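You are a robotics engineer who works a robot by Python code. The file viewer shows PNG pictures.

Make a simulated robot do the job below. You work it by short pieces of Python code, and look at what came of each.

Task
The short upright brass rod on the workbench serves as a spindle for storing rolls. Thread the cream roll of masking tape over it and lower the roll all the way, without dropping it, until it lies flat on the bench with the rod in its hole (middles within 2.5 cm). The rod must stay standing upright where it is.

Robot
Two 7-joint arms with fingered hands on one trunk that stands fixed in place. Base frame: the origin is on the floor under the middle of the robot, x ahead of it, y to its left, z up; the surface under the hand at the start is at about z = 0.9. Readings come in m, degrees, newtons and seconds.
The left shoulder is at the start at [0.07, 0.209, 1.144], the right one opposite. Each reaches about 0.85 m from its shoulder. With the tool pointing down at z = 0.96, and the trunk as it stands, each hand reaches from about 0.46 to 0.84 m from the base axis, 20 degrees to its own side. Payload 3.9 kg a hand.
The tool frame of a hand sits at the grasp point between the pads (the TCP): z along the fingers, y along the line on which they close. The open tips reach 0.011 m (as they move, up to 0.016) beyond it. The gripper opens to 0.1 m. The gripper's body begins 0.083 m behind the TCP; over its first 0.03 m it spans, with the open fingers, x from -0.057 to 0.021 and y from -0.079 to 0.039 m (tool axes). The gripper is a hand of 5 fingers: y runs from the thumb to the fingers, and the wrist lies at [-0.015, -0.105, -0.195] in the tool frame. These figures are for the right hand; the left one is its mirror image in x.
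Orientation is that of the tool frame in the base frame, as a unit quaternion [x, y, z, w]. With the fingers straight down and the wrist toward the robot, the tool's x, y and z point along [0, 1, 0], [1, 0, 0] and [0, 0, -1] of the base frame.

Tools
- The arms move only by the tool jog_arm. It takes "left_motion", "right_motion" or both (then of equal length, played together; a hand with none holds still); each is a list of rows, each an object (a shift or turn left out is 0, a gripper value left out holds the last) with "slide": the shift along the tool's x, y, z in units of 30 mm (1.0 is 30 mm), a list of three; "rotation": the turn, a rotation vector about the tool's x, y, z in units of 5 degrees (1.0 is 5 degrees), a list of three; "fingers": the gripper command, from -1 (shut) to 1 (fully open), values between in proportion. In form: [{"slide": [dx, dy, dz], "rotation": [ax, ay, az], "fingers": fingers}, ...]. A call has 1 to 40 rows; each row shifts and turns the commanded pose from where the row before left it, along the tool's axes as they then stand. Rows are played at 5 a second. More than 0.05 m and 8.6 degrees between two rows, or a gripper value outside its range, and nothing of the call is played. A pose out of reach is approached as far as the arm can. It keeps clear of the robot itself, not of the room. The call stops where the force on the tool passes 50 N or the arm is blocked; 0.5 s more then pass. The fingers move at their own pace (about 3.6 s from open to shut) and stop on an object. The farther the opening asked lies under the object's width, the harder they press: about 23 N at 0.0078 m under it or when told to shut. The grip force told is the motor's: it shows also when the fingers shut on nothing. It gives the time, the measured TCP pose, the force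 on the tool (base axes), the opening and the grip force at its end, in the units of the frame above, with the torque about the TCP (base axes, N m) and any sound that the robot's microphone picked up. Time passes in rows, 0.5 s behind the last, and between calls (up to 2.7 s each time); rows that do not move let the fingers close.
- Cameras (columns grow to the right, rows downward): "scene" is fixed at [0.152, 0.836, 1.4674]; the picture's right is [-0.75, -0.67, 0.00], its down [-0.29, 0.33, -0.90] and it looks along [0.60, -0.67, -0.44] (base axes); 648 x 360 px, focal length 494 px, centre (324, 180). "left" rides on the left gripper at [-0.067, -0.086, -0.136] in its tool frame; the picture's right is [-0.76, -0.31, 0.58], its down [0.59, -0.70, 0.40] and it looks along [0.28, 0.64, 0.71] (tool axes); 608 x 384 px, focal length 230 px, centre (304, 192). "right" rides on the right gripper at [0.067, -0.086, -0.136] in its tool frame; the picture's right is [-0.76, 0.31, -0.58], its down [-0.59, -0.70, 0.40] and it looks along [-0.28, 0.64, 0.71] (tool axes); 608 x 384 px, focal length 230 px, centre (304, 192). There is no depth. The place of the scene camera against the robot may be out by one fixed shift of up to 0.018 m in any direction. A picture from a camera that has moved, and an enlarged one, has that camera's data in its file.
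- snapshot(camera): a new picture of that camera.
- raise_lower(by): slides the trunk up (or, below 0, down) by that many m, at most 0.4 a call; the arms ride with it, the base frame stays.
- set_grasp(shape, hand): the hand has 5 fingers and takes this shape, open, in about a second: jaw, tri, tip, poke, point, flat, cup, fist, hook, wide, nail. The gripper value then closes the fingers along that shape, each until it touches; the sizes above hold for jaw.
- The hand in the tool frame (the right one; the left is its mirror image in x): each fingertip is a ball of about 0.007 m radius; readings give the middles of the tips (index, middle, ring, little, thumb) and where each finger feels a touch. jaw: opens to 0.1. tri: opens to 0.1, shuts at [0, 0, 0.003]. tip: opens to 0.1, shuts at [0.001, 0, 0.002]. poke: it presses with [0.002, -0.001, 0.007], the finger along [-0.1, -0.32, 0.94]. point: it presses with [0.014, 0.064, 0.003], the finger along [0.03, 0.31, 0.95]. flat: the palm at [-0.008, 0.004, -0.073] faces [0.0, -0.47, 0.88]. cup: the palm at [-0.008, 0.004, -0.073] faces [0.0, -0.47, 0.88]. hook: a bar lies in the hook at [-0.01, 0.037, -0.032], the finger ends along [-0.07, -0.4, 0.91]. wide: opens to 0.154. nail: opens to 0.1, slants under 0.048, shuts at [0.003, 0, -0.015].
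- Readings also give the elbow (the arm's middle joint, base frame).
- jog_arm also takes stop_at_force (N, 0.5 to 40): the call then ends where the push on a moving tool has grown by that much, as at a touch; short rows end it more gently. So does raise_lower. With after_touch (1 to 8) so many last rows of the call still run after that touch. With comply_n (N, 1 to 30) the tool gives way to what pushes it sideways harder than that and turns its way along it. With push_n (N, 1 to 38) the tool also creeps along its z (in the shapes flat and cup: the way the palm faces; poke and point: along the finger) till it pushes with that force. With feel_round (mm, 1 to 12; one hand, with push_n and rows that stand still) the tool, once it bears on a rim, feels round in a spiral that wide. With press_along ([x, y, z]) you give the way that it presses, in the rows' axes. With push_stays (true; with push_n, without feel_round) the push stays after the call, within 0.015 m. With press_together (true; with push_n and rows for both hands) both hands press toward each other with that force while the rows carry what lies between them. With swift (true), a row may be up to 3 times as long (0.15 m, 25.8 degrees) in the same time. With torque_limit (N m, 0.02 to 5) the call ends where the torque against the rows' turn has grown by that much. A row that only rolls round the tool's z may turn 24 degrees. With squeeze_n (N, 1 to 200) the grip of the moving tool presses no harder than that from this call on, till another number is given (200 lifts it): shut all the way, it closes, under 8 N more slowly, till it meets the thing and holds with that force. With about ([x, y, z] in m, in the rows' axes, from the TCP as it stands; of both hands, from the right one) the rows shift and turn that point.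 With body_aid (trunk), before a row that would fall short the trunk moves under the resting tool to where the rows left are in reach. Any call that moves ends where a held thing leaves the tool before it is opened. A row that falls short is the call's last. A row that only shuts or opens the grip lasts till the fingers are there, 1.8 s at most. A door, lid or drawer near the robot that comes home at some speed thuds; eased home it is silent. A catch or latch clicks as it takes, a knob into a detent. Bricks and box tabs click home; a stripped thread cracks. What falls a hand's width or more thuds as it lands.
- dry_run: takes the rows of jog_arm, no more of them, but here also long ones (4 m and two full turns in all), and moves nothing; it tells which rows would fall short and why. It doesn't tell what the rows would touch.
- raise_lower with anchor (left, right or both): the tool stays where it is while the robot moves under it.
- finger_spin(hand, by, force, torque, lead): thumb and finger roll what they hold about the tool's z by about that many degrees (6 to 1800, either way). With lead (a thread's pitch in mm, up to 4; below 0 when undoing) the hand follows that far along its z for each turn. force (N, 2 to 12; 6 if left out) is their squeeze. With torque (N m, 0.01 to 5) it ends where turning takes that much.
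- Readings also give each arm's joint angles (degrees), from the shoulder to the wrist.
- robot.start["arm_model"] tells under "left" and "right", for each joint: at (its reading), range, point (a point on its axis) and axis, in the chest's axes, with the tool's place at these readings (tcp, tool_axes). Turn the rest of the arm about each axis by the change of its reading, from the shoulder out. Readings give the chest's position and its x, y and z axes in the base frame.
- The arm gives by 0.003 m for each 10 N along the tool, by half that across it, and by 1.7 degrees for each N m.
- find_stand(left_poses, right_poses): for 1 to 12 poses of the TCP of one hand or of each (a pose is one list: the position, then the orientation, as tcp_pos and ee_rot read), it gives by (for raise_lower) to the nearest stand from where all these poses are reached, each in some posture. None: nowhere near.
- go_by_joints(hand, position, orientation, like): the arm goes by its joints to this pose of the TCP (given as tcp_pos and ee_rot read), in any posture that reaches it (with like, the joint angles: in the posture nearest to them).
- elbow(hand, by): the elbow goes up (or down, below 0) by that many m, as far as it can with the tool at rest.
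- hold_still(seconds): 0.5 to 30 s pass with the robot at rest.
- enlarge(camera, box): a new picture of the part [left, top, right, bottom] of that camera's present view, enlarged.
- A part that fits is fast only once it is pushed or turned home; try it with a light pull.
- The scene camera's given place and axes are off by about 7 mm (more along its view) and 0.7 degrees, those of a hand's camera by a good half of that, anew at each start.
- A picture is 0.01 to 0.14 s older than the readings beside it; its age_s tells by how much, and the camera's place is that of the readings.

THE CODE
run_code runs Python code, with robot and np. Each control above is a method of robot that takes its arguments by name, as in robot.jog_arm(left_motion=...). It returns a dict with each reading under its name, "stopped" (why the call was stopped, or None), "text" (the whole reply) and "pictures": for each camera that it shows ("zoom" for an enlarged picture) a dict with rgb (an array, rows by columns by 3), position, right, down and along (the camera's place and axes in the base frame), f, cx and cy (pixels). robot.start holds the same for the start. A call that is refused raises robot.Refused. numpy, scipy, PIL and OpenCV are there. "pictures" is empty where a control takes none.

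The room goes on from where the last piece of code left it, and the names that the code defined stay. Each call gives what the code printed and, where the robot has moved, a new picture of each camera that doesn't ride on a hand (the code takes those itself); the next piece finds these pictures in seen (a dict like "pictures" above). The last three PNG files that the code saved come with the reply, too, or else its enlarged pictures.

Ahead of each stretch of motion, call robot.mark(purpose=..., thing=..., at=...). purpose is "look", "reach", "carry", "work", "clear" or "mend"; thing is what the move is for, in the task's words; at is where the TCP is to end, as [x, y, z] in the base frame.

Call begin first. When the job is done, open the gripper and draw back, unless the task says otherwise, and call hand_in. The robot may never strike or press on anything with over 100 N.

Request:
begin()

```text
The code runs in /workdir/runs/start0.
clock: 0.0
left_tcp_pos: [0.3991, 0.4514, 1.137]
left_ee_rot: [0.55, 0.835, 0.0, -0.001]
left_ft_force: [-0.8, -0.4, -0.4]
left_ft_torque: [0.01, -0.01, -0.01]
left_width: 0.0998
left_grasp_force: 0.1
left_shape: jaw
left_fingertips: [[-0.0059, 0.0545, -0.0001], [0.0109, 0.0569, 0.0043], [0.0284, 0.0581, 0.0], [0.0425, 0.0541, -0.0211], [-0.0011, -0.0578, 0.0035]]
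left_joint angles: [95.5, 105.1, 119.7, 120.0, -59.9, -111.5, 72.1]
left_elbow: [0.0183, 0.4946, 1.1545]
right_tcp_pos: [0.5732, -0.001, 1.1137]
right_ee_rot: [0.55, 0.835, 0.0, 0.0]
right_ft_force: [0.4, 0.0, 0.6]
right_ft_torque: [0.0, 0.02, -0.03]
right_width: 0.0999
right_grasp_force: 0.0
right_shape: jaw
right_fingertips: [[0.0063, 0.0549, 0.0], [-0.0111, 0.0572, 0.0033], [-0.0283, 0.0576, -0.0005], [-0.0433, 0.0538, -0.0206], [-0.0003, -0.0576, 0.0028]]
right_joint angles: [140.8, 23.9, 54.1, 94.1, 97.9, 57.1, -157.5]
right_elbow: [0.2566, -0.3037, 1.3453]
trunk travel left (down, up): [-0.785, 0.055]
chest position: [0.0004, -0.0006, 1.1442]
chest axes: [[1.0, 0.0, 0.0], [0.0, 1.0, 0.0], [0.0, 0.0, 1.0]]
at 0 s; pictures: scene
```

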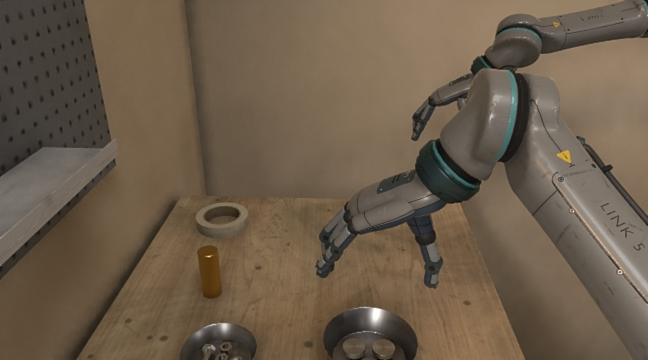

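```python
from PIL import Image
import json
print(robot.start.keys())
print(robot.start['arm_model'])
P={}
for c in ['scene','left','right']:
    r=robot.snapshot(camera=c)
    p=r['pictures'][c]; P[c]=p
    print(c,{k:v for k,v in p.items() if k!='rgb'})
    Image.fromarray(p['rgb']).resize((p['rgb'].shape[1]*2,p['rgb'].shape[0]*2),Image.LANCZOS).save(c+'.png')
```

```text
dict_keys(['stopped', 'text', 'clock', 'left_tcp_pos', 'left_ee_rot', 'left_ft_force', 'left_ft_torque', 'left_width', 'left_grasp_force', 'left_shape', 'left_fingertips', 'left_joint angles', 'left_elbow', 'right_tcp_pos', 'right_ee_rot', 'right_ft_force', 'right_ft_torque', 'right_width', 'right_grasp_force', 'right_shape', 'right_fingertips', 'right_joint angles', 'right_elbow', 'trunk travel left (down, up)', 'chest position', 'chest axes', 'pictures', 'arm_model'])
{'left': {'at': [95.48, 105.09, 119.67, 120.03, -59.85, -111.55, 72.07], 'range': [[-66.0, 170.0], [-23.0, 147.0], [-147.0, 147.0], [2.0, 144.0], [-164.0, 164.0], [-164.0, 164.0], [-172.0, 172.0]], 'point': [[0.07, 0.1395, 0.0], [0.07, 0.2087, 0.0], [0.0476, 0.2922, -0.0021], [0.0187, 0.4936, 0.0098], [0.1112, 0.4908, 0.0725], [0.2972, 0.425, 0.189], [0.3276, 0.4381, 0.1451]], 'axis': [[0.0, -1.0, 0.0], [-0.0955, 0.0, 0.9954], [0.2591, -0.9655, 0.0249], [0.5588, 0.1289, -0.8192], [-0.8117, 0.2873, -0.5085], [-0.7762, -0.6231, -0.0966], [-0.5532, -0.2375, 0.7985]], 'slides': [False, False, False, False, False, False, False], 'tcp': [0.3998, 0.4528, -0.0059], 'tool_axes': [[-0.3943, 0.919, 0.0002], [0.919, 0.3943, 0.0002], [0.0001, 0.0002, -1.0]]}, 'right': {'at': [140.82, 23.95, 54.13, 94.14, 97.89, 57.12, -157.46], 'range': [[-66.0, 170.0], [-23.0, 147.0], [-147.0, 147.0], [2.0, 144.0], [-164.0, 164.0], [-164.0, 164.0], [-172.0, 172.0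]], 'point': [[0.07, -0.1395, 0.0], [0.07, -0.2088, 0.0], [0.1199, -0.2438, 0.0612], [0.256, -0.3037, 0.2007], [0.3412, -0.2314, 0.2035], [0.4829, -0.0555, 0.1654], [0.5133, -0.0424, 0.1215]], 'axis': [[0.0, -1.0, 0.0], [0.7751, 0.0, -0.6318], [0.5774, -0.4059, 0.7084], [-0.4778, 0.5356, 0.6963], [0.6186, 0.7679, -0.1661], [-0.2824, 0.7491, -0.5993], [0.5532, 0.2374, -0.7985]], 'slides': [False, False, False, False, False, False, False], 'tcp': [0.5737, -0.0002, -0.0295], 'tool_axes': [[-0.3944, 0.9189, 0.0], [0.9189, 0.3944, 0.0002], [0.0002, 0.0001, -1.0]]}}
scene {'position': array([0.152 , 0.836 , 1.4674]), 'right': array([-0.7452, -0.6669,  0.    ]), 'down': array([-0.2917,  0.3259, -0.8993]), 'along': array([ 0.5997, -0.6701, -0.4374]), 'f': 494.5, 'cx': 324.0, 'cy': 180.0, 'age_s': 0.123}
left {'position': array([0.3463, 0.3584, 1.2731]), 'right': array([ 0.0169, -0.8173, -0.576 ]), 'down': array([-0.8778,  0.2638, -0.4   ]), 'along': array([ 0.4789,  0.5123, -0.7129]), 'f': 229.5, 'cx': 304.0, 'cy': 192.0, 'age_s': 0.117}
right {'position': array([0.4685, 0.0265, 1.2498]), 'right': array([ 0.5808, -0.5745,  0.5767]), 'down': array([-0.4131, -0.8185, -0.3994]), 'along': array([ 0.7015, -0.0063, -0.7126]), 'f': 229.5, 'cx': 304.0, 'cy': 192.0, 'age_s': 0.141}
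at 0 s; pictures: scene.png, left.png, right.png
```

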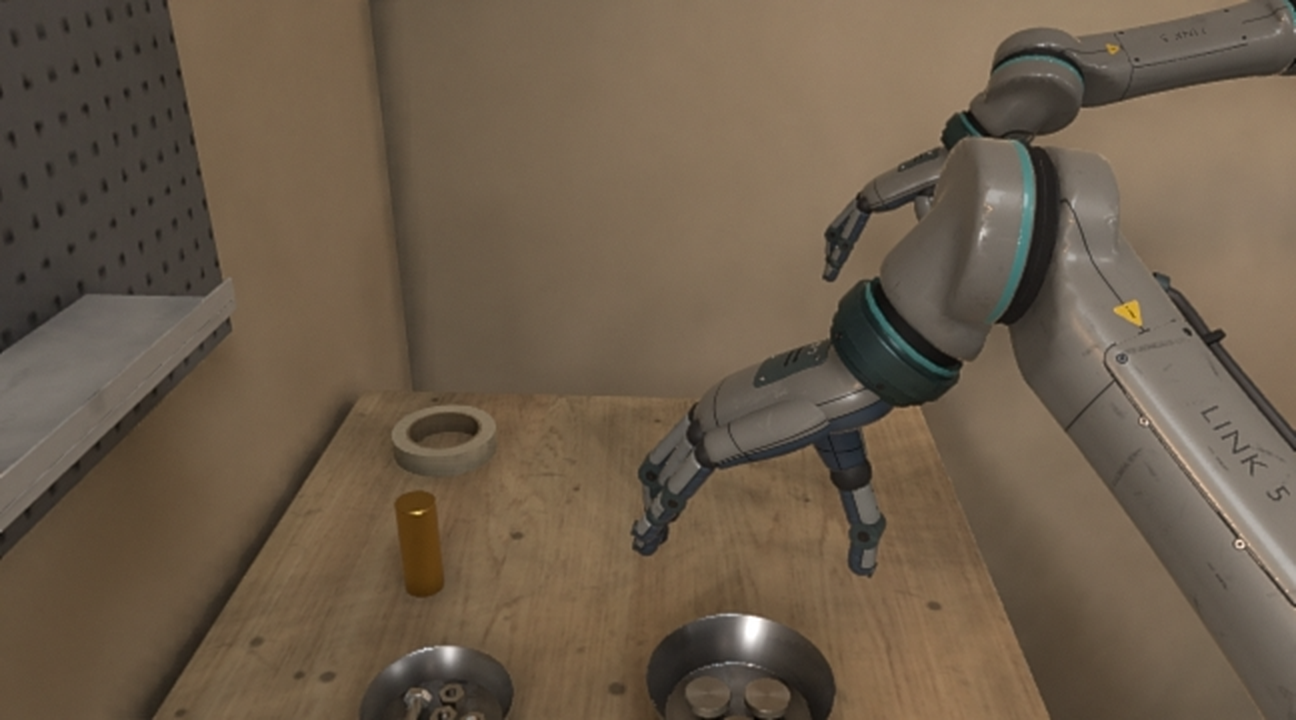

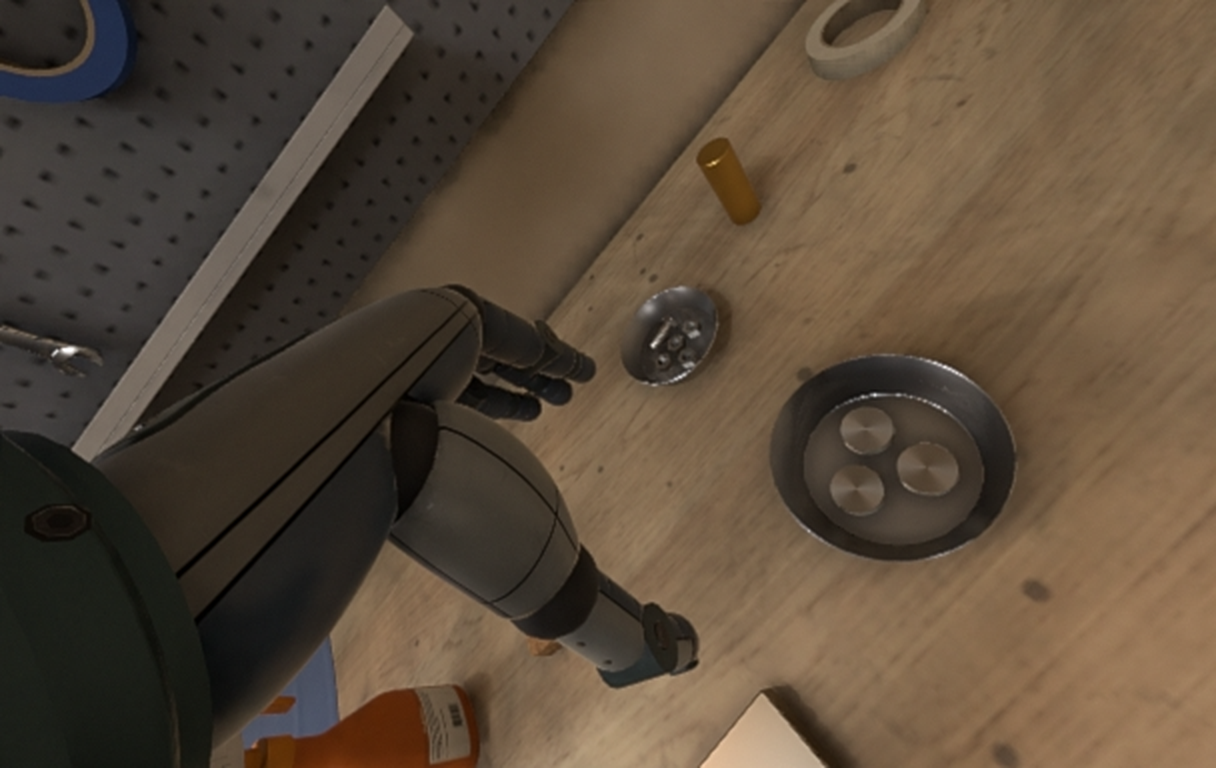

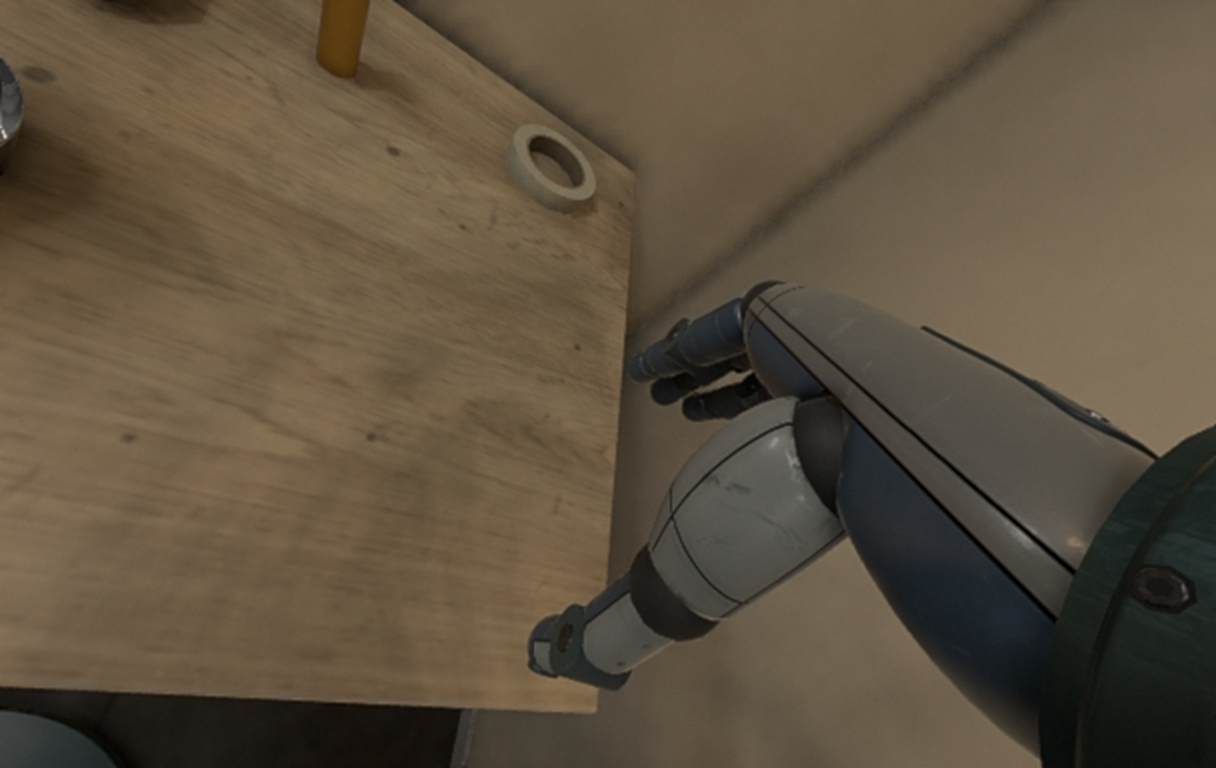

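```python
Z={}
for n,c,b in [('s_tape','scene',[185,190,260,250]),('s_rod','scene',[175,238,250,305]),('r_tape','right',[240,50,315,115])]:
    r=robot.enlarge(camera=c,box=b); p=r['pictures']['zoom']; Z[n]=p
    print(n,p['rgb'].shape,{k:v for k,v in p.items() if k!='rgb'})
    Image.fromarray(p['rgb']).save(n+'.png')
```

```text
s_tape (360, 648, 3) {'position': array([0.152 , 0.836 , 1.4674]), 'right': array([-0.7452, -0.6669,  0.    ]), 'down': array([-0.2917,  0.3259, -0.8993]), 'along': array([ 0.5997, -0.6701, -0.4374]), 'f': 2967.3, 'cx': 933.0, 'cy': -60.0, 'age_s': 0.123}
s_rod (360, 648, 3) {'position': array([0.152 , 0.836 , 1.4674]), 'right': array([-0.7452, -0.6669,  0.    ]), 'down': array([-0.2917,  0.3259, -0.8993]), 'along': array([ 0.5997, -0.6701, -0.4374]), 'f': 2657.3, 'cx': 923.1, 'cy': -311.6, 'age_s': 0.123}
r_tape (384, 608, 3) {'position': array([0.4685, 0.0265, 1.2498]), 'right': array([ 0.5808, -0.5745,  0.5767]), 'down': array([-0.4131, -0.8185, -0.3994]), 'along': array([ 0.7015, -0.0063, -0.7126]), 'f': 1355.7, 'cx': 460.6, 'cy': 838.9, 'age_s': 0.141}
at 0 s; pictures: s_tape.png, s_rod.png, r_tape.png
```

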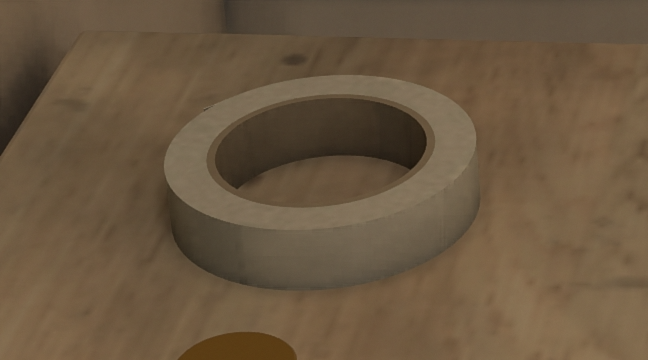

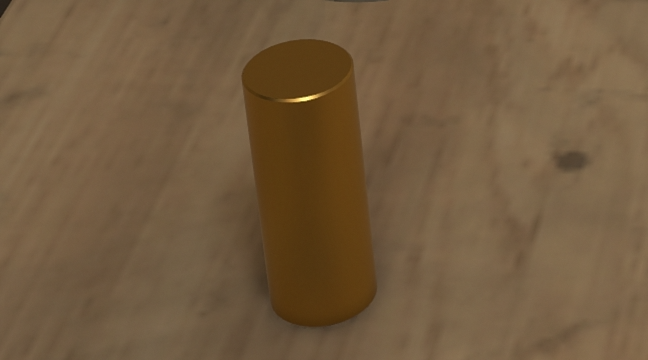

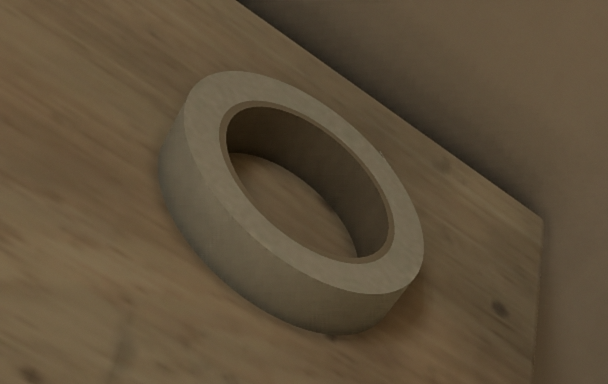

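```python
for n,c,b in [('l_tape','left',[390,0,475,55]),('l_rod','left',[325,60,405,120]),('r_rod','right',[130,0,215,85])]:
    r=robot.enlarge(camera=c,box=b); p=r['pictures']['zoom']; Z[n]=p
    print(n,p['rgb'].shape,{k:v for k,v in p.items() if k!='rgb'})
    Image.fromarray(p['rgb']).save(n+'.png')
```

```text
l_tape (384, 608, 3) {'position': array([0.3463, 0.3584, 1.2731]), 'right': array([ 0.0169, -0.8173, -0.576 ]), 'down': array([-0.8778,  0.2638, -0.4   ]), 'along': array([ 0.4789,  0.5123, -0.7129]), 'f': 1602.2, 'cx': -593.2, 'cy': 1340.5, 'age_s': 0.117}
l_rod (384, 608, 3) {'position': array([0.3463, 0.3584, 1.2731]), 'right': array([ 0.0169, -0.8173, -0.576 ]), 'down': array([-0.8778,  0.2638, -0.4   ]), 'along': array([ 0.4789,  0.5123, -0.7129]), 'f': 1468.6, 'cx': -86.4, 'cy': 844.8, 'age_s': 0.117}
r_rod (384, 608, 3) {'position': array([0.4685, 0.0265, 1.2498]), 'right': array([ 0.5808, -0.5745,  0.5767]), 'down': array([-0.4131, -0.8185, -0.3994]), 'along': array([ 0.7015, -0.0063, -0.7126]), 'f': 1036.7, 'cx': 898.1, 'cy': 867.4, 'age_s': 0.141}
at 0 s; pictures: l_tape.png, l_rod.png, r_rod.png
```

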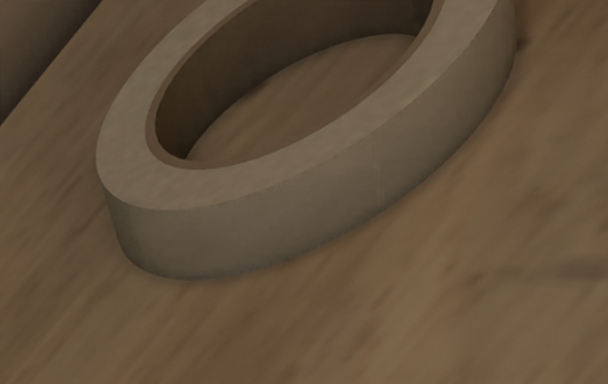

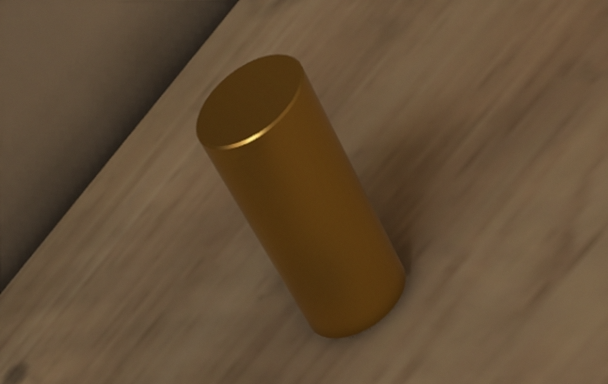

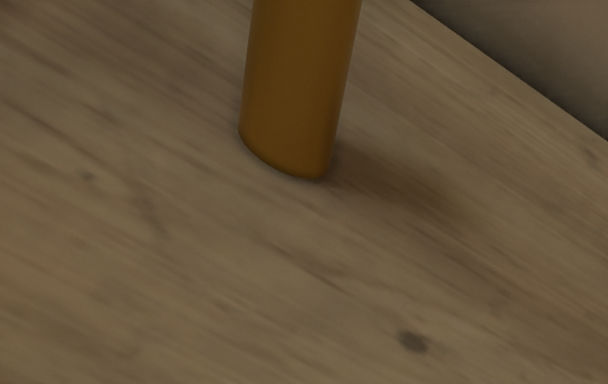

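```python
from scipy.optimize import least_squares
from scipy.spatial.transform import Rotation as Rot
def ray(p,u,v):
    d=np.array(p['along'])+(u-p['cx'])/p['f']*np.array(p['right'])+(v-p['cy'])/p['f']*np.array(p['down'])
    return np.array(p['position']),d/np.linalg.norm(d)
def onz(p,u,v,z):
    o,d=ray(p,u,v); return o+d*(z-o[2])/d[2]
def proj(p,X):
    X=np.atleast_2d(X)-np.array(p['position'])
    w=X@np.array(p['along'])
    return np.c_[p['cx']+p['f']*(X@np.array(p['right']))/w,p['cy']+p['f']*(X@np.array(p['down']))/w]
def tri(obs):
    A=np.zeros((3,3));b=np.zeros(3);rs=[ray(*o) for o in obs]
    for o,d in rs:
        M=np.eye(3)-np.outer(d,d);A+=M;b+=M@o
    X=np.linalg.solve(A,b)
    return X,[round(float(np.linalg.norm(np.cross(X-o,d))),4) for o,d in rs]
np.set_printoptions(precision=4,suppress=True)
print('tape top',tri([(Z['s_tape'],321,151),(Z['r_tape'],305,182)]))
print('rod top',tri([(Z['s_rod'],298,69),(Z['l_rod'],250,101)]))
print('rod base',tri([(Z['s_rod'],323,295),(Z['l_rod'],359,297),(Z['r_rod'],286,147)]))
print('knot',tri([(Z['s_rod'],571,160),(P['left'],849/2,168/2),(Z['r_rod'],413,342)]))
print('knot2',tri([(Z['s_tape'],294,60),(Z['r_tape'],499,308)]))
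print('corner',tri([(Z['s_tape'],81,32),(Z['r_tape'],544,219)]))
print('knot3',tri([(P['scene'],617/2,689/2),(P['left'],805/2,373/2),(P['right'],38/2,74/2)]))
for n,c,u,v in [('corner near R','right',597,712),('front edge','right',0,686),('back corner','right',635,173),('back edge','right',398,0),('back edge l','left',550,315),('bowl small','left',670,338),('bowl big','left',895,460),('box','left',765,692)]:
    print(n,onz(P[c],u/2,v/2,0.9))
```

```text
tape top (array([0.9429, 0.2846, 0.9217]), [0.0037, 0.0037])
rod top (array([0.7658, 0.4442, 0.9879]), [0.0044, 0.0044])
rod base (array([0.7678, 0.443 , 0.8945]), [0.0064, 0.0038, 0.0029])
knot (array([0.7633, 0.338 , 0.8946]), [0.0062, 0.0035, 0.0032])
knot2 (array([1.0463, 0.2217, 0.8982]), [0.0026, 0.0026])
corner (array([1.1326, 0.2645, 0.8978]), [0.0023, 0.0023])
knot3 (array([0.5519, 0.4184, 0.8944]), [0.0075, 0.0038, 0.005])
corner near R [ 0.6042 -0.1731  0.9   ]
front edge [0.4002 0.07   0.9   ]
back corner [1.1225 0.264  0.9   ]
back edge [0.894  0.5391 0.9   ]
back edge l [0.7379 0.7289 0.9   ]
bowl small [0.6292 0.545  0.9   ]
bowl big [0.459  0.3731 0.9   ]
box [0.3133 0.4881 0.9   ]
at 0 s; pictures: none, as the robot has not moved
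```

```python
import cv2
for n,c,b in [('s_hand','scene',[300,130,500,300]),('l_fing','left',[215,130,365,350]),('l_bowl','left',[300,130,530,290])]:
    r=robot.enlarge(camera=c,box=b); p=r['pictures']['zoom']; Z[n]=p
    Image.fromarray(p['rgb']).resize((p['rgb'].shape[1]*2,p['rgb'].shape[0]*2),Image.LANCZOS).save(n+'.png')
def adj(p,e):
    q=dict(p);R=Rot.from_rotvec(e[3:]).as_matrix()
    q['position']=np.array(p['position'])+e[:3]
    for k in['right','down','along']: q[k]=R@np.array(p[k])
    return q
pts={'k1':[('s',Z['s_rod'],571,160),('l',P['left'],849/2,168/2),('r',Z['r_rod'],413,342)],
'k2':[('s',Z['s_tape'],294,60),('r',Z['r_tape'],499,308)],
'co':[('s',Z['s_tape'],81,32),('r',Z['r_tape'],544,219)],
'k3':[('s',P['scene'],617/2,689/2),('l',P['left'],805/2,373/2),('r',P['right'],38/2,74/2)],
'k4':[('s',P['scene'],257/2,641/2),('l',P['left'],639/2,237/2)],
'k5':[('s',P['scene'],327/2,677/2),('l',P['left'],654/2,278/2)],
'k6':[('s',P['scene'],934/2,606/2),('r',P['right'],128/2,437/2)],
}
circ={'to':[('s',Z['s_tape'],[(164,166),(476,137),(345,75),(300,229),(200,213),(400,211),(450,180),(220,104),(430,91)]),('r',Z['r_tape'],[(232,71),(184,115),(424,250),(372,293),(262,243),(205,175),(320,104),(385,165)]),('l',Z['l_tape'],[(96,160),(160,210),(300,170),(400,111),(470,45),(130,72),(180,20)])],
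'ti':[('s',Z['s_tape'],[(215,161),(427,141),(340,98)]),('r',Z['r_tape'],[(226,135),(258,106),(389,228),(357,258)]),('l',Z['l_tape'],[(155,128),(190,160)])],
'tb':[('s',Z['s_tape'],[(300,290),(200,268),(400,273),(460,237)]),('r',Z['r_tape'],[(340,334),(240,289),(180,222)]),('l',Z['l_tape'],[(185,279),(300,250),(400,196),(480,120)])],
'rt':[('s',Z['s_rod'],[(242,76),(354,63),(305,39),(290,102)]),('l',Z['l_rod'],[(196,127),(283,55),(304,77),(222,150),(235,73),(265,131)])],
'rb':[('s',Z['s_rod'],[(320,325),(280,315),(365,308)]),('l',Z['l_rod'],[(337,337),(380,320),(404,290)]),('r',Z['r_rod'],[(310,179),(270,166),(243,142)])]}
ci={'s':0,'l':1,'r':2}
def res(x):
    E=x[:18].reshape(3,6);zb,tx,ty,ro,ri,th,rx,ry,rr,rh=x[18:28];K=x[28:].reshape(-1,2)
    o=list(E[0,:3]/0.009)+list(E[0,3:]/np.radians(0.5))
    for i in(1,2): o+=list(E[i,:3]/0.003)+list(E[i,3:]/np.radians(0.3))
    o.append((zb-0.9)/0.005)
    for (k,ob),xy in zip(pts.items(),K):
        for c,p,u,v in ob:
            q=adj(p,E[ci[c]]);o+=list((proj(q,[*xy,zb])[0]-[u,v])/p['f']/0.002)
    G={'to':(tx,ty,ro,zb+th),'ti':(tx,ty,ri,zb+th),'tb':(tx,ty,ro,zb),'rt':(rx,ry,rr,zb+rh),'rb':(rx,ry,rr,zb)}
    for k,ob in circ.items():
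        cx,cy,r,z=G[k]
        for c,p,uv in ob:
            q=adj(p,E[ci[c]])
            for u,v in uv:
                X=onz(q,u,v,z);o.append((np.hypot(X[0]-cx,X[1]-cy)-r)/0.001)
    return np.array(o)
x0=np.r_[np.zeros(18),0.9,0.94,0.285,0.056,0.038,0.025,0.767,0.443,0.0175,0.09,np.concatenate([onz(ob[0][1],ob[0][2],ob[0][3],0.9)[:2] for ob in pts.values()])]
s=least_squares(res,x0,loss='soft_l1',x_scale=0.01)
C=np.linalg.inv(s.jac.T@s.jac)
print(s.cost);print(s.x[:18].reshape(3,6));print(s.x[18:28]);print(np.sqrt(np.diag(C))[18:28]);print(np.round(res(s.x),1))
BA=s.x.copy()
```

```text
64.59482290521764
[[-0.0092  0.0019 -0.003  -0.0074  0.0015  0.0062]
 [ 0.0033 -0.002   0.0011 -0.0021 -0.0015  0.0032]
 [-0.0018  0.0017  0.0001  0.009  -0.0002 -0.0085]]
[0.8975 0.9432 0.2842 0.0565 0.0385 0.0246 0.766  0.4429 0.0174 0.0887]
[0.004  0.0071 0.0041 0.0007 0.0006 0.0005 0.0055 0.004  0.0004 0.0011]
[ -1.    0.2  -0.3  -0.8   0.2   0.7   1.1  -0.7   0.4  -0.4  -0.3   0.6
  -0.6   0.6   0.    1.7  -0.   -1.6  -0.5   0.3   0.3   0.3  -0.    0.2
  -0.7   0.1   0.1   0.1  -0.1   0.2  -0.5  -0.1  -0.1   0.7   0.2   0.1
   1.1   0.6  -0.5  -0.5   0.2   0.6   0.1   0.5  -0.5  -0.6  -0.  -33.
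 -15.4  -0.2   0.2  -0.4  -0.2   0.8  -0.2   0.6   0.1  -1.5  -0.7  -0.7
   0.4   0.5   0.4  -0.2  -0.   -0.8  -1.   -2.   -0.4   0.6  -0.6   1.
   1.5   0.9   0.9  -0.5  -0.1   0.4   0.3   0.4   0.2   0.1  -0.6  -0.2
   0.5   0.3   0.5  -0.2   0.2  -1.6  -1.5   0.6  -0.6   0.5   0.4  -0.
   0.2   0.4   0.6   0.8  -0.2  -0.4   0.7  -0.2  -0.6  -0.8  -0.8  -0.3
   0.    0.3   0.6   0.   -0.2  -0.1]
at 0 s; pictures: s_hand.png, l_fing.png, l_bowl.png
```

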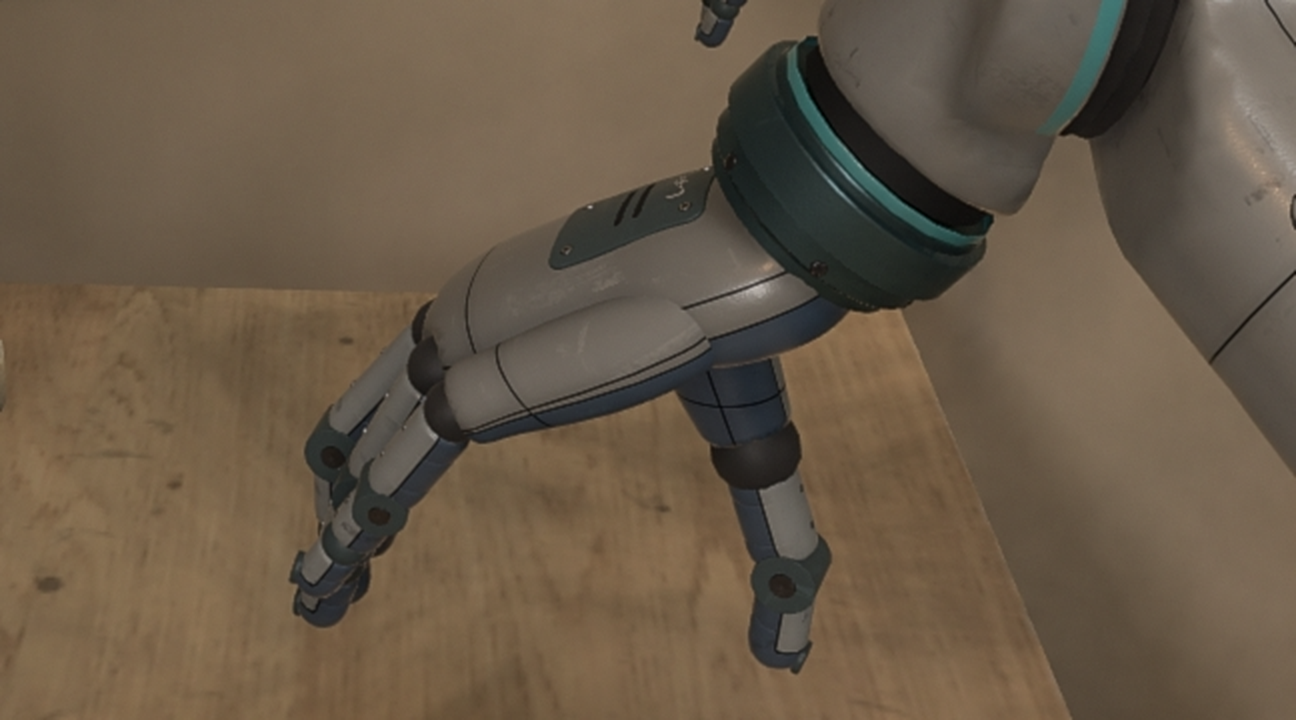

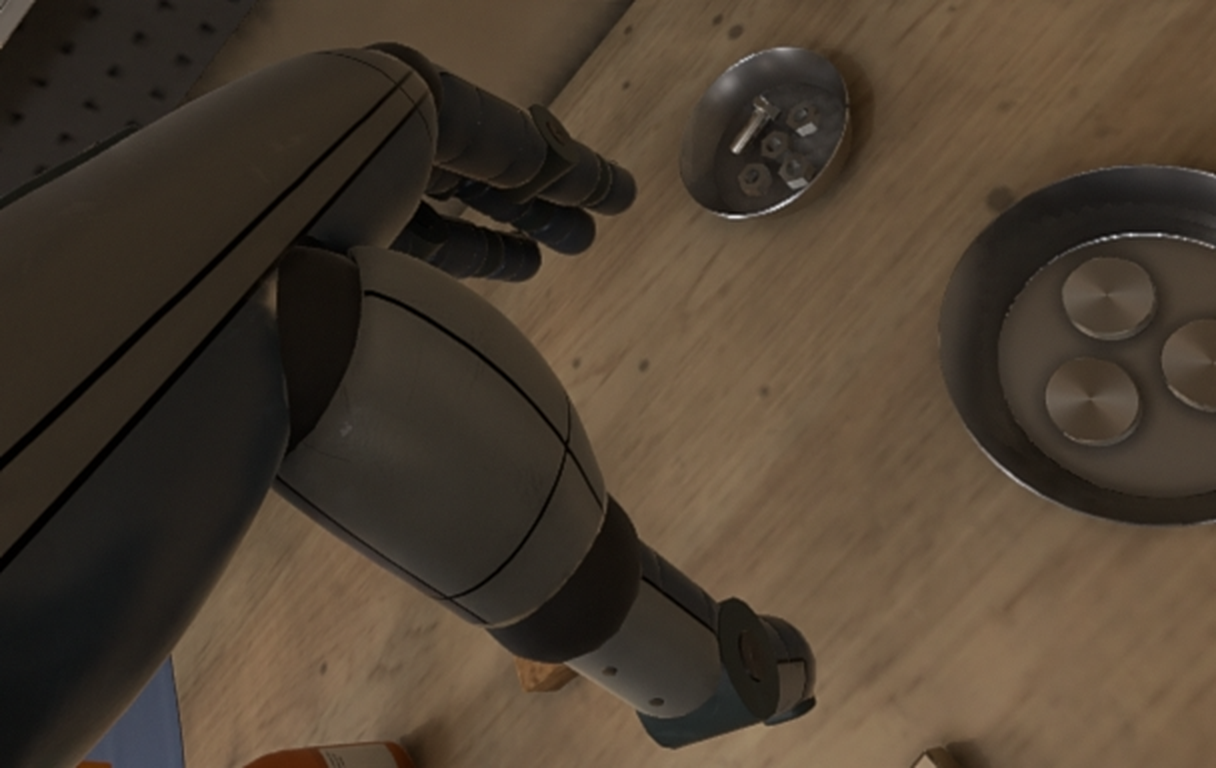

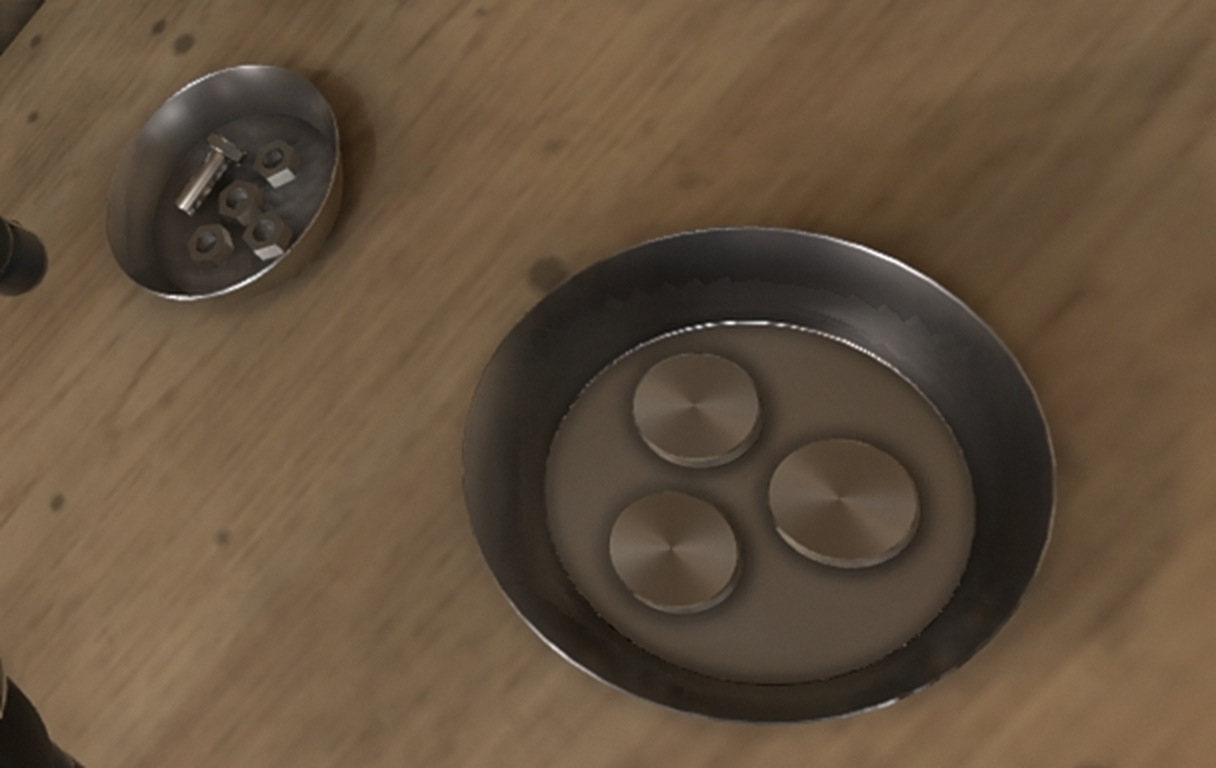

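```python
del pts['k6']
x0=np.r_[BA[:28],BA[28:-2]]
s=least_squares(res,x0,loss='soft_l1',x_scale=0.01);BA=s.x.copy();print(BA[18:28]);E=BA[:18].reshape(3,6);print(E)
def fitc(obs,x0):
    def f(x):
        return [np.hypot(*(onz(p,u,v,x[3])[:2]-x[:2]))-x[2] for p,uv in obs for u,v in uv]
    s=least_squares(f,x0);return s.x,np.abs(s.fun).max()
S=adj(P['scene'],E[0]);LB=adj(Z['l_bowl'],E[1])
print('big',fitc([(S,np.array([(647,680),(742,613),(835,680),(680,630),(810,638)])/2),(LB,np.array([(462,460),(740,226),(1056,480),(780,721),(540,303),(960,300),(560,645)])/2)],[0.45,0.37,0.08,0.94]))
print('small',fitc([(S,np.array([(361,705),(440,645),(514,692),(390,662),(490,658)])/2),(LB,np.array([(106,215),(255,65),(341,160),(185,301),(150,115),(290,255)])/2)],[0.62,0.54,0.05,0.93]))
st=robot.start
p0=np.array(st['left_tcp_pos']);R0=Rot.from_quat(st['left_ee_rot']).as_matrix()
H=adj(Z['s_hand'],E[0])
print(2*proj(H,p0+np.array(st['left_fingertips'])@R0.T))
def ontool(p,u,v,x,p0,R0):
    o,d=ray(p,u,v);o=R0.T@(o-p0);d=R0.T@d;return o+d*(x-o[0])/d[0]
for n,u,v,x in [('mid MCP',428,322,0.011),('ring MCP',433,364,0.029),('lit MCP',450,412,0.046),('pip?',331,456,0.011),('pip?idx',331,456,-0.006),('lit PIP',379,515,0.05),('thumb IP',782,586,0.008),('thumb MCP',757,455,0),('cuff low',880,310,0.04)]:
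    print(n,ontool(H,u/2,v/2,x,p0,R0))
def Rt(yaw,tilt,roll=0):
    B=np.array([[0,1,0],[1,0,0],[0,0,-1.]])
    return Rot.from_euler('z',yaw,degrees=True).as_matrix()@Rot.from_euler('y',-tilt,degrees=True).as_matrix()@B@Rot.from_euler('y',roll,degrees=True).as_matrix()
for t in [0,15,25,35,45,55]:
    q=list(Rot.from_matrix(Rt(5,t)).as_quat());out=[]
    for x in np.arange(0.77,0.93,0.01):
        r=robot.find_stand(left_poses=[[float(x),0.28,0.912]+q])
        out.append((round(x,2),r.get('by')))
    print(t,[(float(a),b) for a,b in out if b is not None])
print(r)
```

```text
[0.8981 0.9399 0.2844 0.0562 0.0384 0.0247 0.7639 0.4428 0.0174 0.0887]
[[-0.0113  0.0017  0.     -0.0031  0.0014  0.0039]
 [ 0.0026 -0.0022  0.0013 -0.0006 -0.0002  0.0026]
 [-0.0013  0.0019 -0.0006  0.0104  0.0017 -0.0064]]
big (array([0.4597, 0.378 , 0.0692, 0.9391]), np.float64(0.0024117360613674366))
small (array([0.6201, 0.5352, 0.0567, 0.9247]), np.float64(0.002368730175325344))
[[384.5314 525.441 ]
 [357.3113 570.7726]
 [332.5166 593.4364]
 [330.0092 559.4302]
 [791.7737 627.2219]]
mid MCP [ 0.011   0.0389 -0.0757]
ring MCP [ 0.029   0.0324 -0.0745]
lit MCP [ 0.046   0.0232 -0.0725]
pip? [ 0.011   0.0645 -0.0307]
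pip?idx [-0.006   0.0702 -0.0193]
lit PIP [ 0.05    0.0391 -0.0425]
thumb IP [ 0.008  -0.0547 -0.015 ]
thumb MCP [-0.     -0.0444 -0.0469]
cuff low [ 0.04   -0.0707 -0.1133]
0 []
15 [(0.77, 0.0), (0.78, 0.0), (0.79, 0.0), (0.8, 0.0), (0.81, 0.0)]
25 [(0.77, -0.1), (0.78, -0.1), (0.79, -0.1), (0.8, -0.1), (0.81, -0.1), (0.82, -0.1), (0.83, -0.1), (0.84, -0.1)]
35 [(0.77, -0.1), (0.78, -0.1), (0.79, -0.1), (0.8, -0.1), (0.81, -0.1), (0.82, -0.1), (0.83, -0.1), (0.84, -0.1), (0.85, -0.1), (0.86, -0.1)]
45 [(0.77, -0.1), (0.78, -0.1), (0.79, -0.1), (0.8, -0.1), (0.81, -0.1), (0.82, -0.1), (0.83, -0.1), (0.84, -0.1), (0.85, -0.1), (0.86, -0.1), (0.87, -0.1)]
55 [(0.77, -0.1), (0.78, -0.1), (0.79, -0.2), (0.8, -0.2), (0.81, -0.2), (0.82, -0.2), (0.83, -0.2), (0.84, -0.2), (0.85, -0.2), (0.86, -0.2), (0.87, -0.2), (0.88, -0.2)]
{'stopped': None, 'text': 'by: None', 'by': None, 'pictures': {}}
at 0 s; pictures: scene
```

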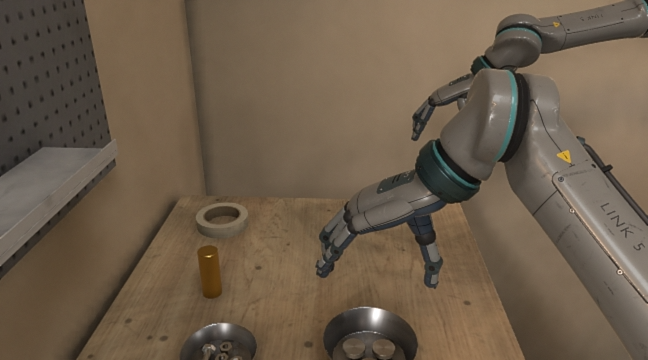

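```python
AM=st['arm_model']['left']
def fk(q,chest=np.array(st['chest position'])):
    T=np.eye(4);ptsj=[]
    for i in range(7):
        a=np.array(AM['axis'][i]);a=a/np.linalg.norm(a);c=np.array(AM['point'][i])
        ptsj.append((T@np.r_[c,1])[:3]+chest)
        R=Rot.from_rotvec(a*np.radians(q[i]-AM['at'][i])).as_matrix();M=np.eye(4);M[:3,:3]=R;M[:3,3]=c-R@c;T=T@M
    return (T@np.r_[AM['tcp'],1])[:3]+chest,T[:3,:3]@np.array(AM['tool_axes']).T,np.array(ptsj)
for e in [2,6,10,15,20,25,30,35,40,45,60]:
    q=list(AM['at']);q[3]=e;_,_,J=fk(q);print(e,np.linalg.norm(J[5]-J[1]))
p,R,J=fk(AM['at']);W=R.T@(J[5]-p);print(W)
def rows_to(pa,Ra,pb,Rb,n,f=None):
    out=[];rv=Rot.from_matrix(Ra.T@Rb).as_rotvec()/n;Rc=Ra.copy()
    for i in range(n):
        row={'slide':[float(v) for v in Rc.T@(pb-pa)/n/0.03],'rotation':[float(v) for v in np.degrees(rv)/5]}
        if f is not None: row['fingers']=f
        out.append(row);Rc=Rc@Rot.from_rotvec(rv).as_matrix()
    return out
for t,x,z in [(15,0.80,0.96),(15,0.82,0.96),(15,0.83,0.96),(15,0.84,0.96),(15,0.86,0.96),(30,0.86,0.92),(30,0.9,0.92)]:
    r=robot.dry_run(left_motion=rows_to(p0,R0,np.array([x,0.28,z]),Rt(5,t),20));print(t,x,z,np.linalg.norm(np.array([x,0.28,z])+Rt(5,t)@W-J[1]),r['text'])
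```

```text
2 0.6259614153883587
6 0.6272755362001564
10 0.6278300072433627
15 0.6274538806897645
20 0.6258905247880878
25 0.6231429693664139
30 0.6192165405825686
35 0.6141188528295868
40 0.6078597972839381
45 0.6004515272515502
60 0.5714865063408422
[ 0.0149 -0.1052 -0.1949]
15 0.8 0.96 0.5819305978728951 every row is in reach
left fingertips at the last pose, as now bent (base frame): [[0.854, 0.279, 0.976], [0.856, 0.297, 0.973], [0.854, 0.314, 0.977], [0.844, 0.328, 0.996], [0.746, 0.276, 0.943]]
15 0.82 0.96 0.6017601418266779 every row is in reach
left fingertips at the last pose, as now bent (base frame): [[0.874, 0.279, 0.976], [0.876, 0.297, 0.973], [0.874, 0.314, 0.977], [0.864, 0.328, 0.996], [0.766, 0.276, 0.944]]
15 0.83 0.96 0.6116790760411399 every row is in reach
left fingertips at the last pose, as now bent (base frame): [[0.884, 0.279, 0.976], [0.886, 0.296, 0.972], [0.884, 0.313, 0.977], [0.873, 0.328, 0.996], [0.776, 0.276, 0.943]]
15 0.84 0.96 0.6216006079805761 every row is in reach
left fingertips at the last pose, as now bent (base frame): [[0.894, 0.28, 0.976], [0.896, 0.297, 0.973], [0.894, 0.314, 0.977], [0.884, 0.328, 0.996], [0.786, 0.276, 0.944]]
15 0.86 0.96 0.64145098284466 left hand would fall short: row 20 (row 20: the arm is stretched; short by 0.018 m and 1.0 degrees; no clear posture reaches the last pose from here; with body_aid the robot looks for a place from which the rows are in reach)
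left fingertips at the last pose, as now bent (base frame): [[0.914, 0.279, 0.976], [0.916, 0.297, 0.973], [0.914, 0.314, 0.977], [0.904, 0.328, 0.996], [0.806, 0.276, 0.944]]
30 0.86 0.92 0.614120243545194 every row is in reach
left fingertips at the last pose, as now bent (base frame): [[0.909, 0.279, 0.949], [0.911, 0.297, 0.946], [0.909, 0.313, 0.95], [0.894, 0.327, 0.967], [0.813, 0.277, 0.89]]
30 0.9 0.92 0.6532831994961209 left hand would fall short: row 19, 20 (row 19: the arm is stretched; short by 0.004 m and 0.0 degrees; no clear posture reaches the last pose from here; with body_aid the robot looks for a place from which the rows are in reach)
left fingertips at the last pose, as now bent (base frame): [[0.949, 0.279, 0.949], [0.951, 0.297, 0.947], [0.949, 0.313, 0.951], [0.933, 0.327, 0.967], [0.852, 0.277, 0.89]]
at 0 s; pictures: scene
```

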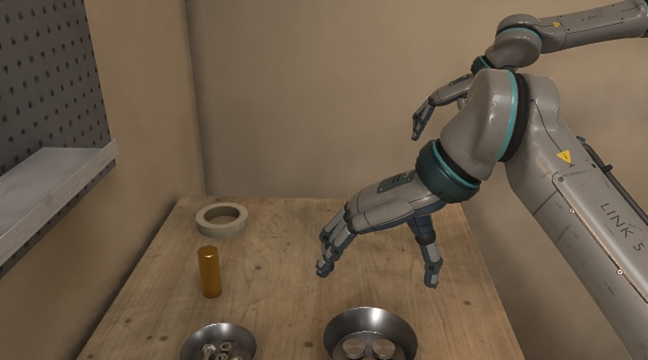

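```python
robot.mark(purpose='reach',thing='cream roll of masking tape',at=[0.875,0.28,0.90])
r=robot.set_grasp(shape='hook',hand='left');print(r['text']);last=r
def big(n,c,b=None,k=2):
    if b is None: p=robot.snapshot(camera=c)['pictures'][c]
    else: p=robot.enlarge(camera=c,box=[int(v) for v in b])['pictures']['zoom']
    Z[n]=p
    Image.fromarray(p['rgb']).resize((p['rgb'].shape[1]*k,p['rgb'].shape[0]*k),Image.LANCZOS).save(n+'.png');return p
big('a','scene',[300,130,500,300]);big('b','left');
```

```text
clock: 1.6
left_tcp_pos: [0.3991, 0.4513, 1.137]
left_ee_rot: [0.55, 0.835, 0.0, -0.001]
left_ft_force: [0.3, -0.1, 0.4]
left_ft_torque: [0.02, 0.0, 0.0]
left_width: 0.0396
left_grasp_force: 0.0
left_shape: hook
left_fingertips: [[-0.0084, 0.0433, -0.0073], [0.0104, 0.0501, -0.0008], [0.0291, 0.0417, -0.0081], [0.0488, 0.0338, -0.0222], [-0.049, 0.0489, -0.0408]]
left_joint angles: [95.5, 105.1, 119.7, 120.0, -59.9, -111.5, 72.1]
left_elbow: [0.0183, 0.4946, 1.1545]
right_tcp_pos: [0.5732, -0.001, 1.1137]
right_ee_rot: [0.55, 0.835, 0.0, 0.0]
right_ft_force: [-0.2, -0.3, -0.2]
right_ft_torque: [0.01, -0.04, -0.02]
right_width: 0.0999
right_grasp_force: 0.1
right_shape: jaw
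right_fingertips: [[0.0063, 0.0549, 0.0], [-0.0111, 0.0572, 0.0033], [-0.0283, 0.0576, -0.0005], [-0.0433, 0.0538, -0.0206], [-0.0003, -0.0576, 0.0028]]
right_joint angles: [140.8, 23.9, 54.1, 94.1, 97.9, 57.1, -157.5]
right_elbow: [0.2566, -0.3037, 1.3453]
trunk travel left (down, up): [-0.785, 0.055]
chest position: [0.0004, -0.0006, 1.1442]
chest axes: [[1.0, 0.0, 0.0], [0.0, 1.0, 0.0], [0.0, 0.0, 1.0]]
at 2 s; pictures: scene, a.png, b.png
```

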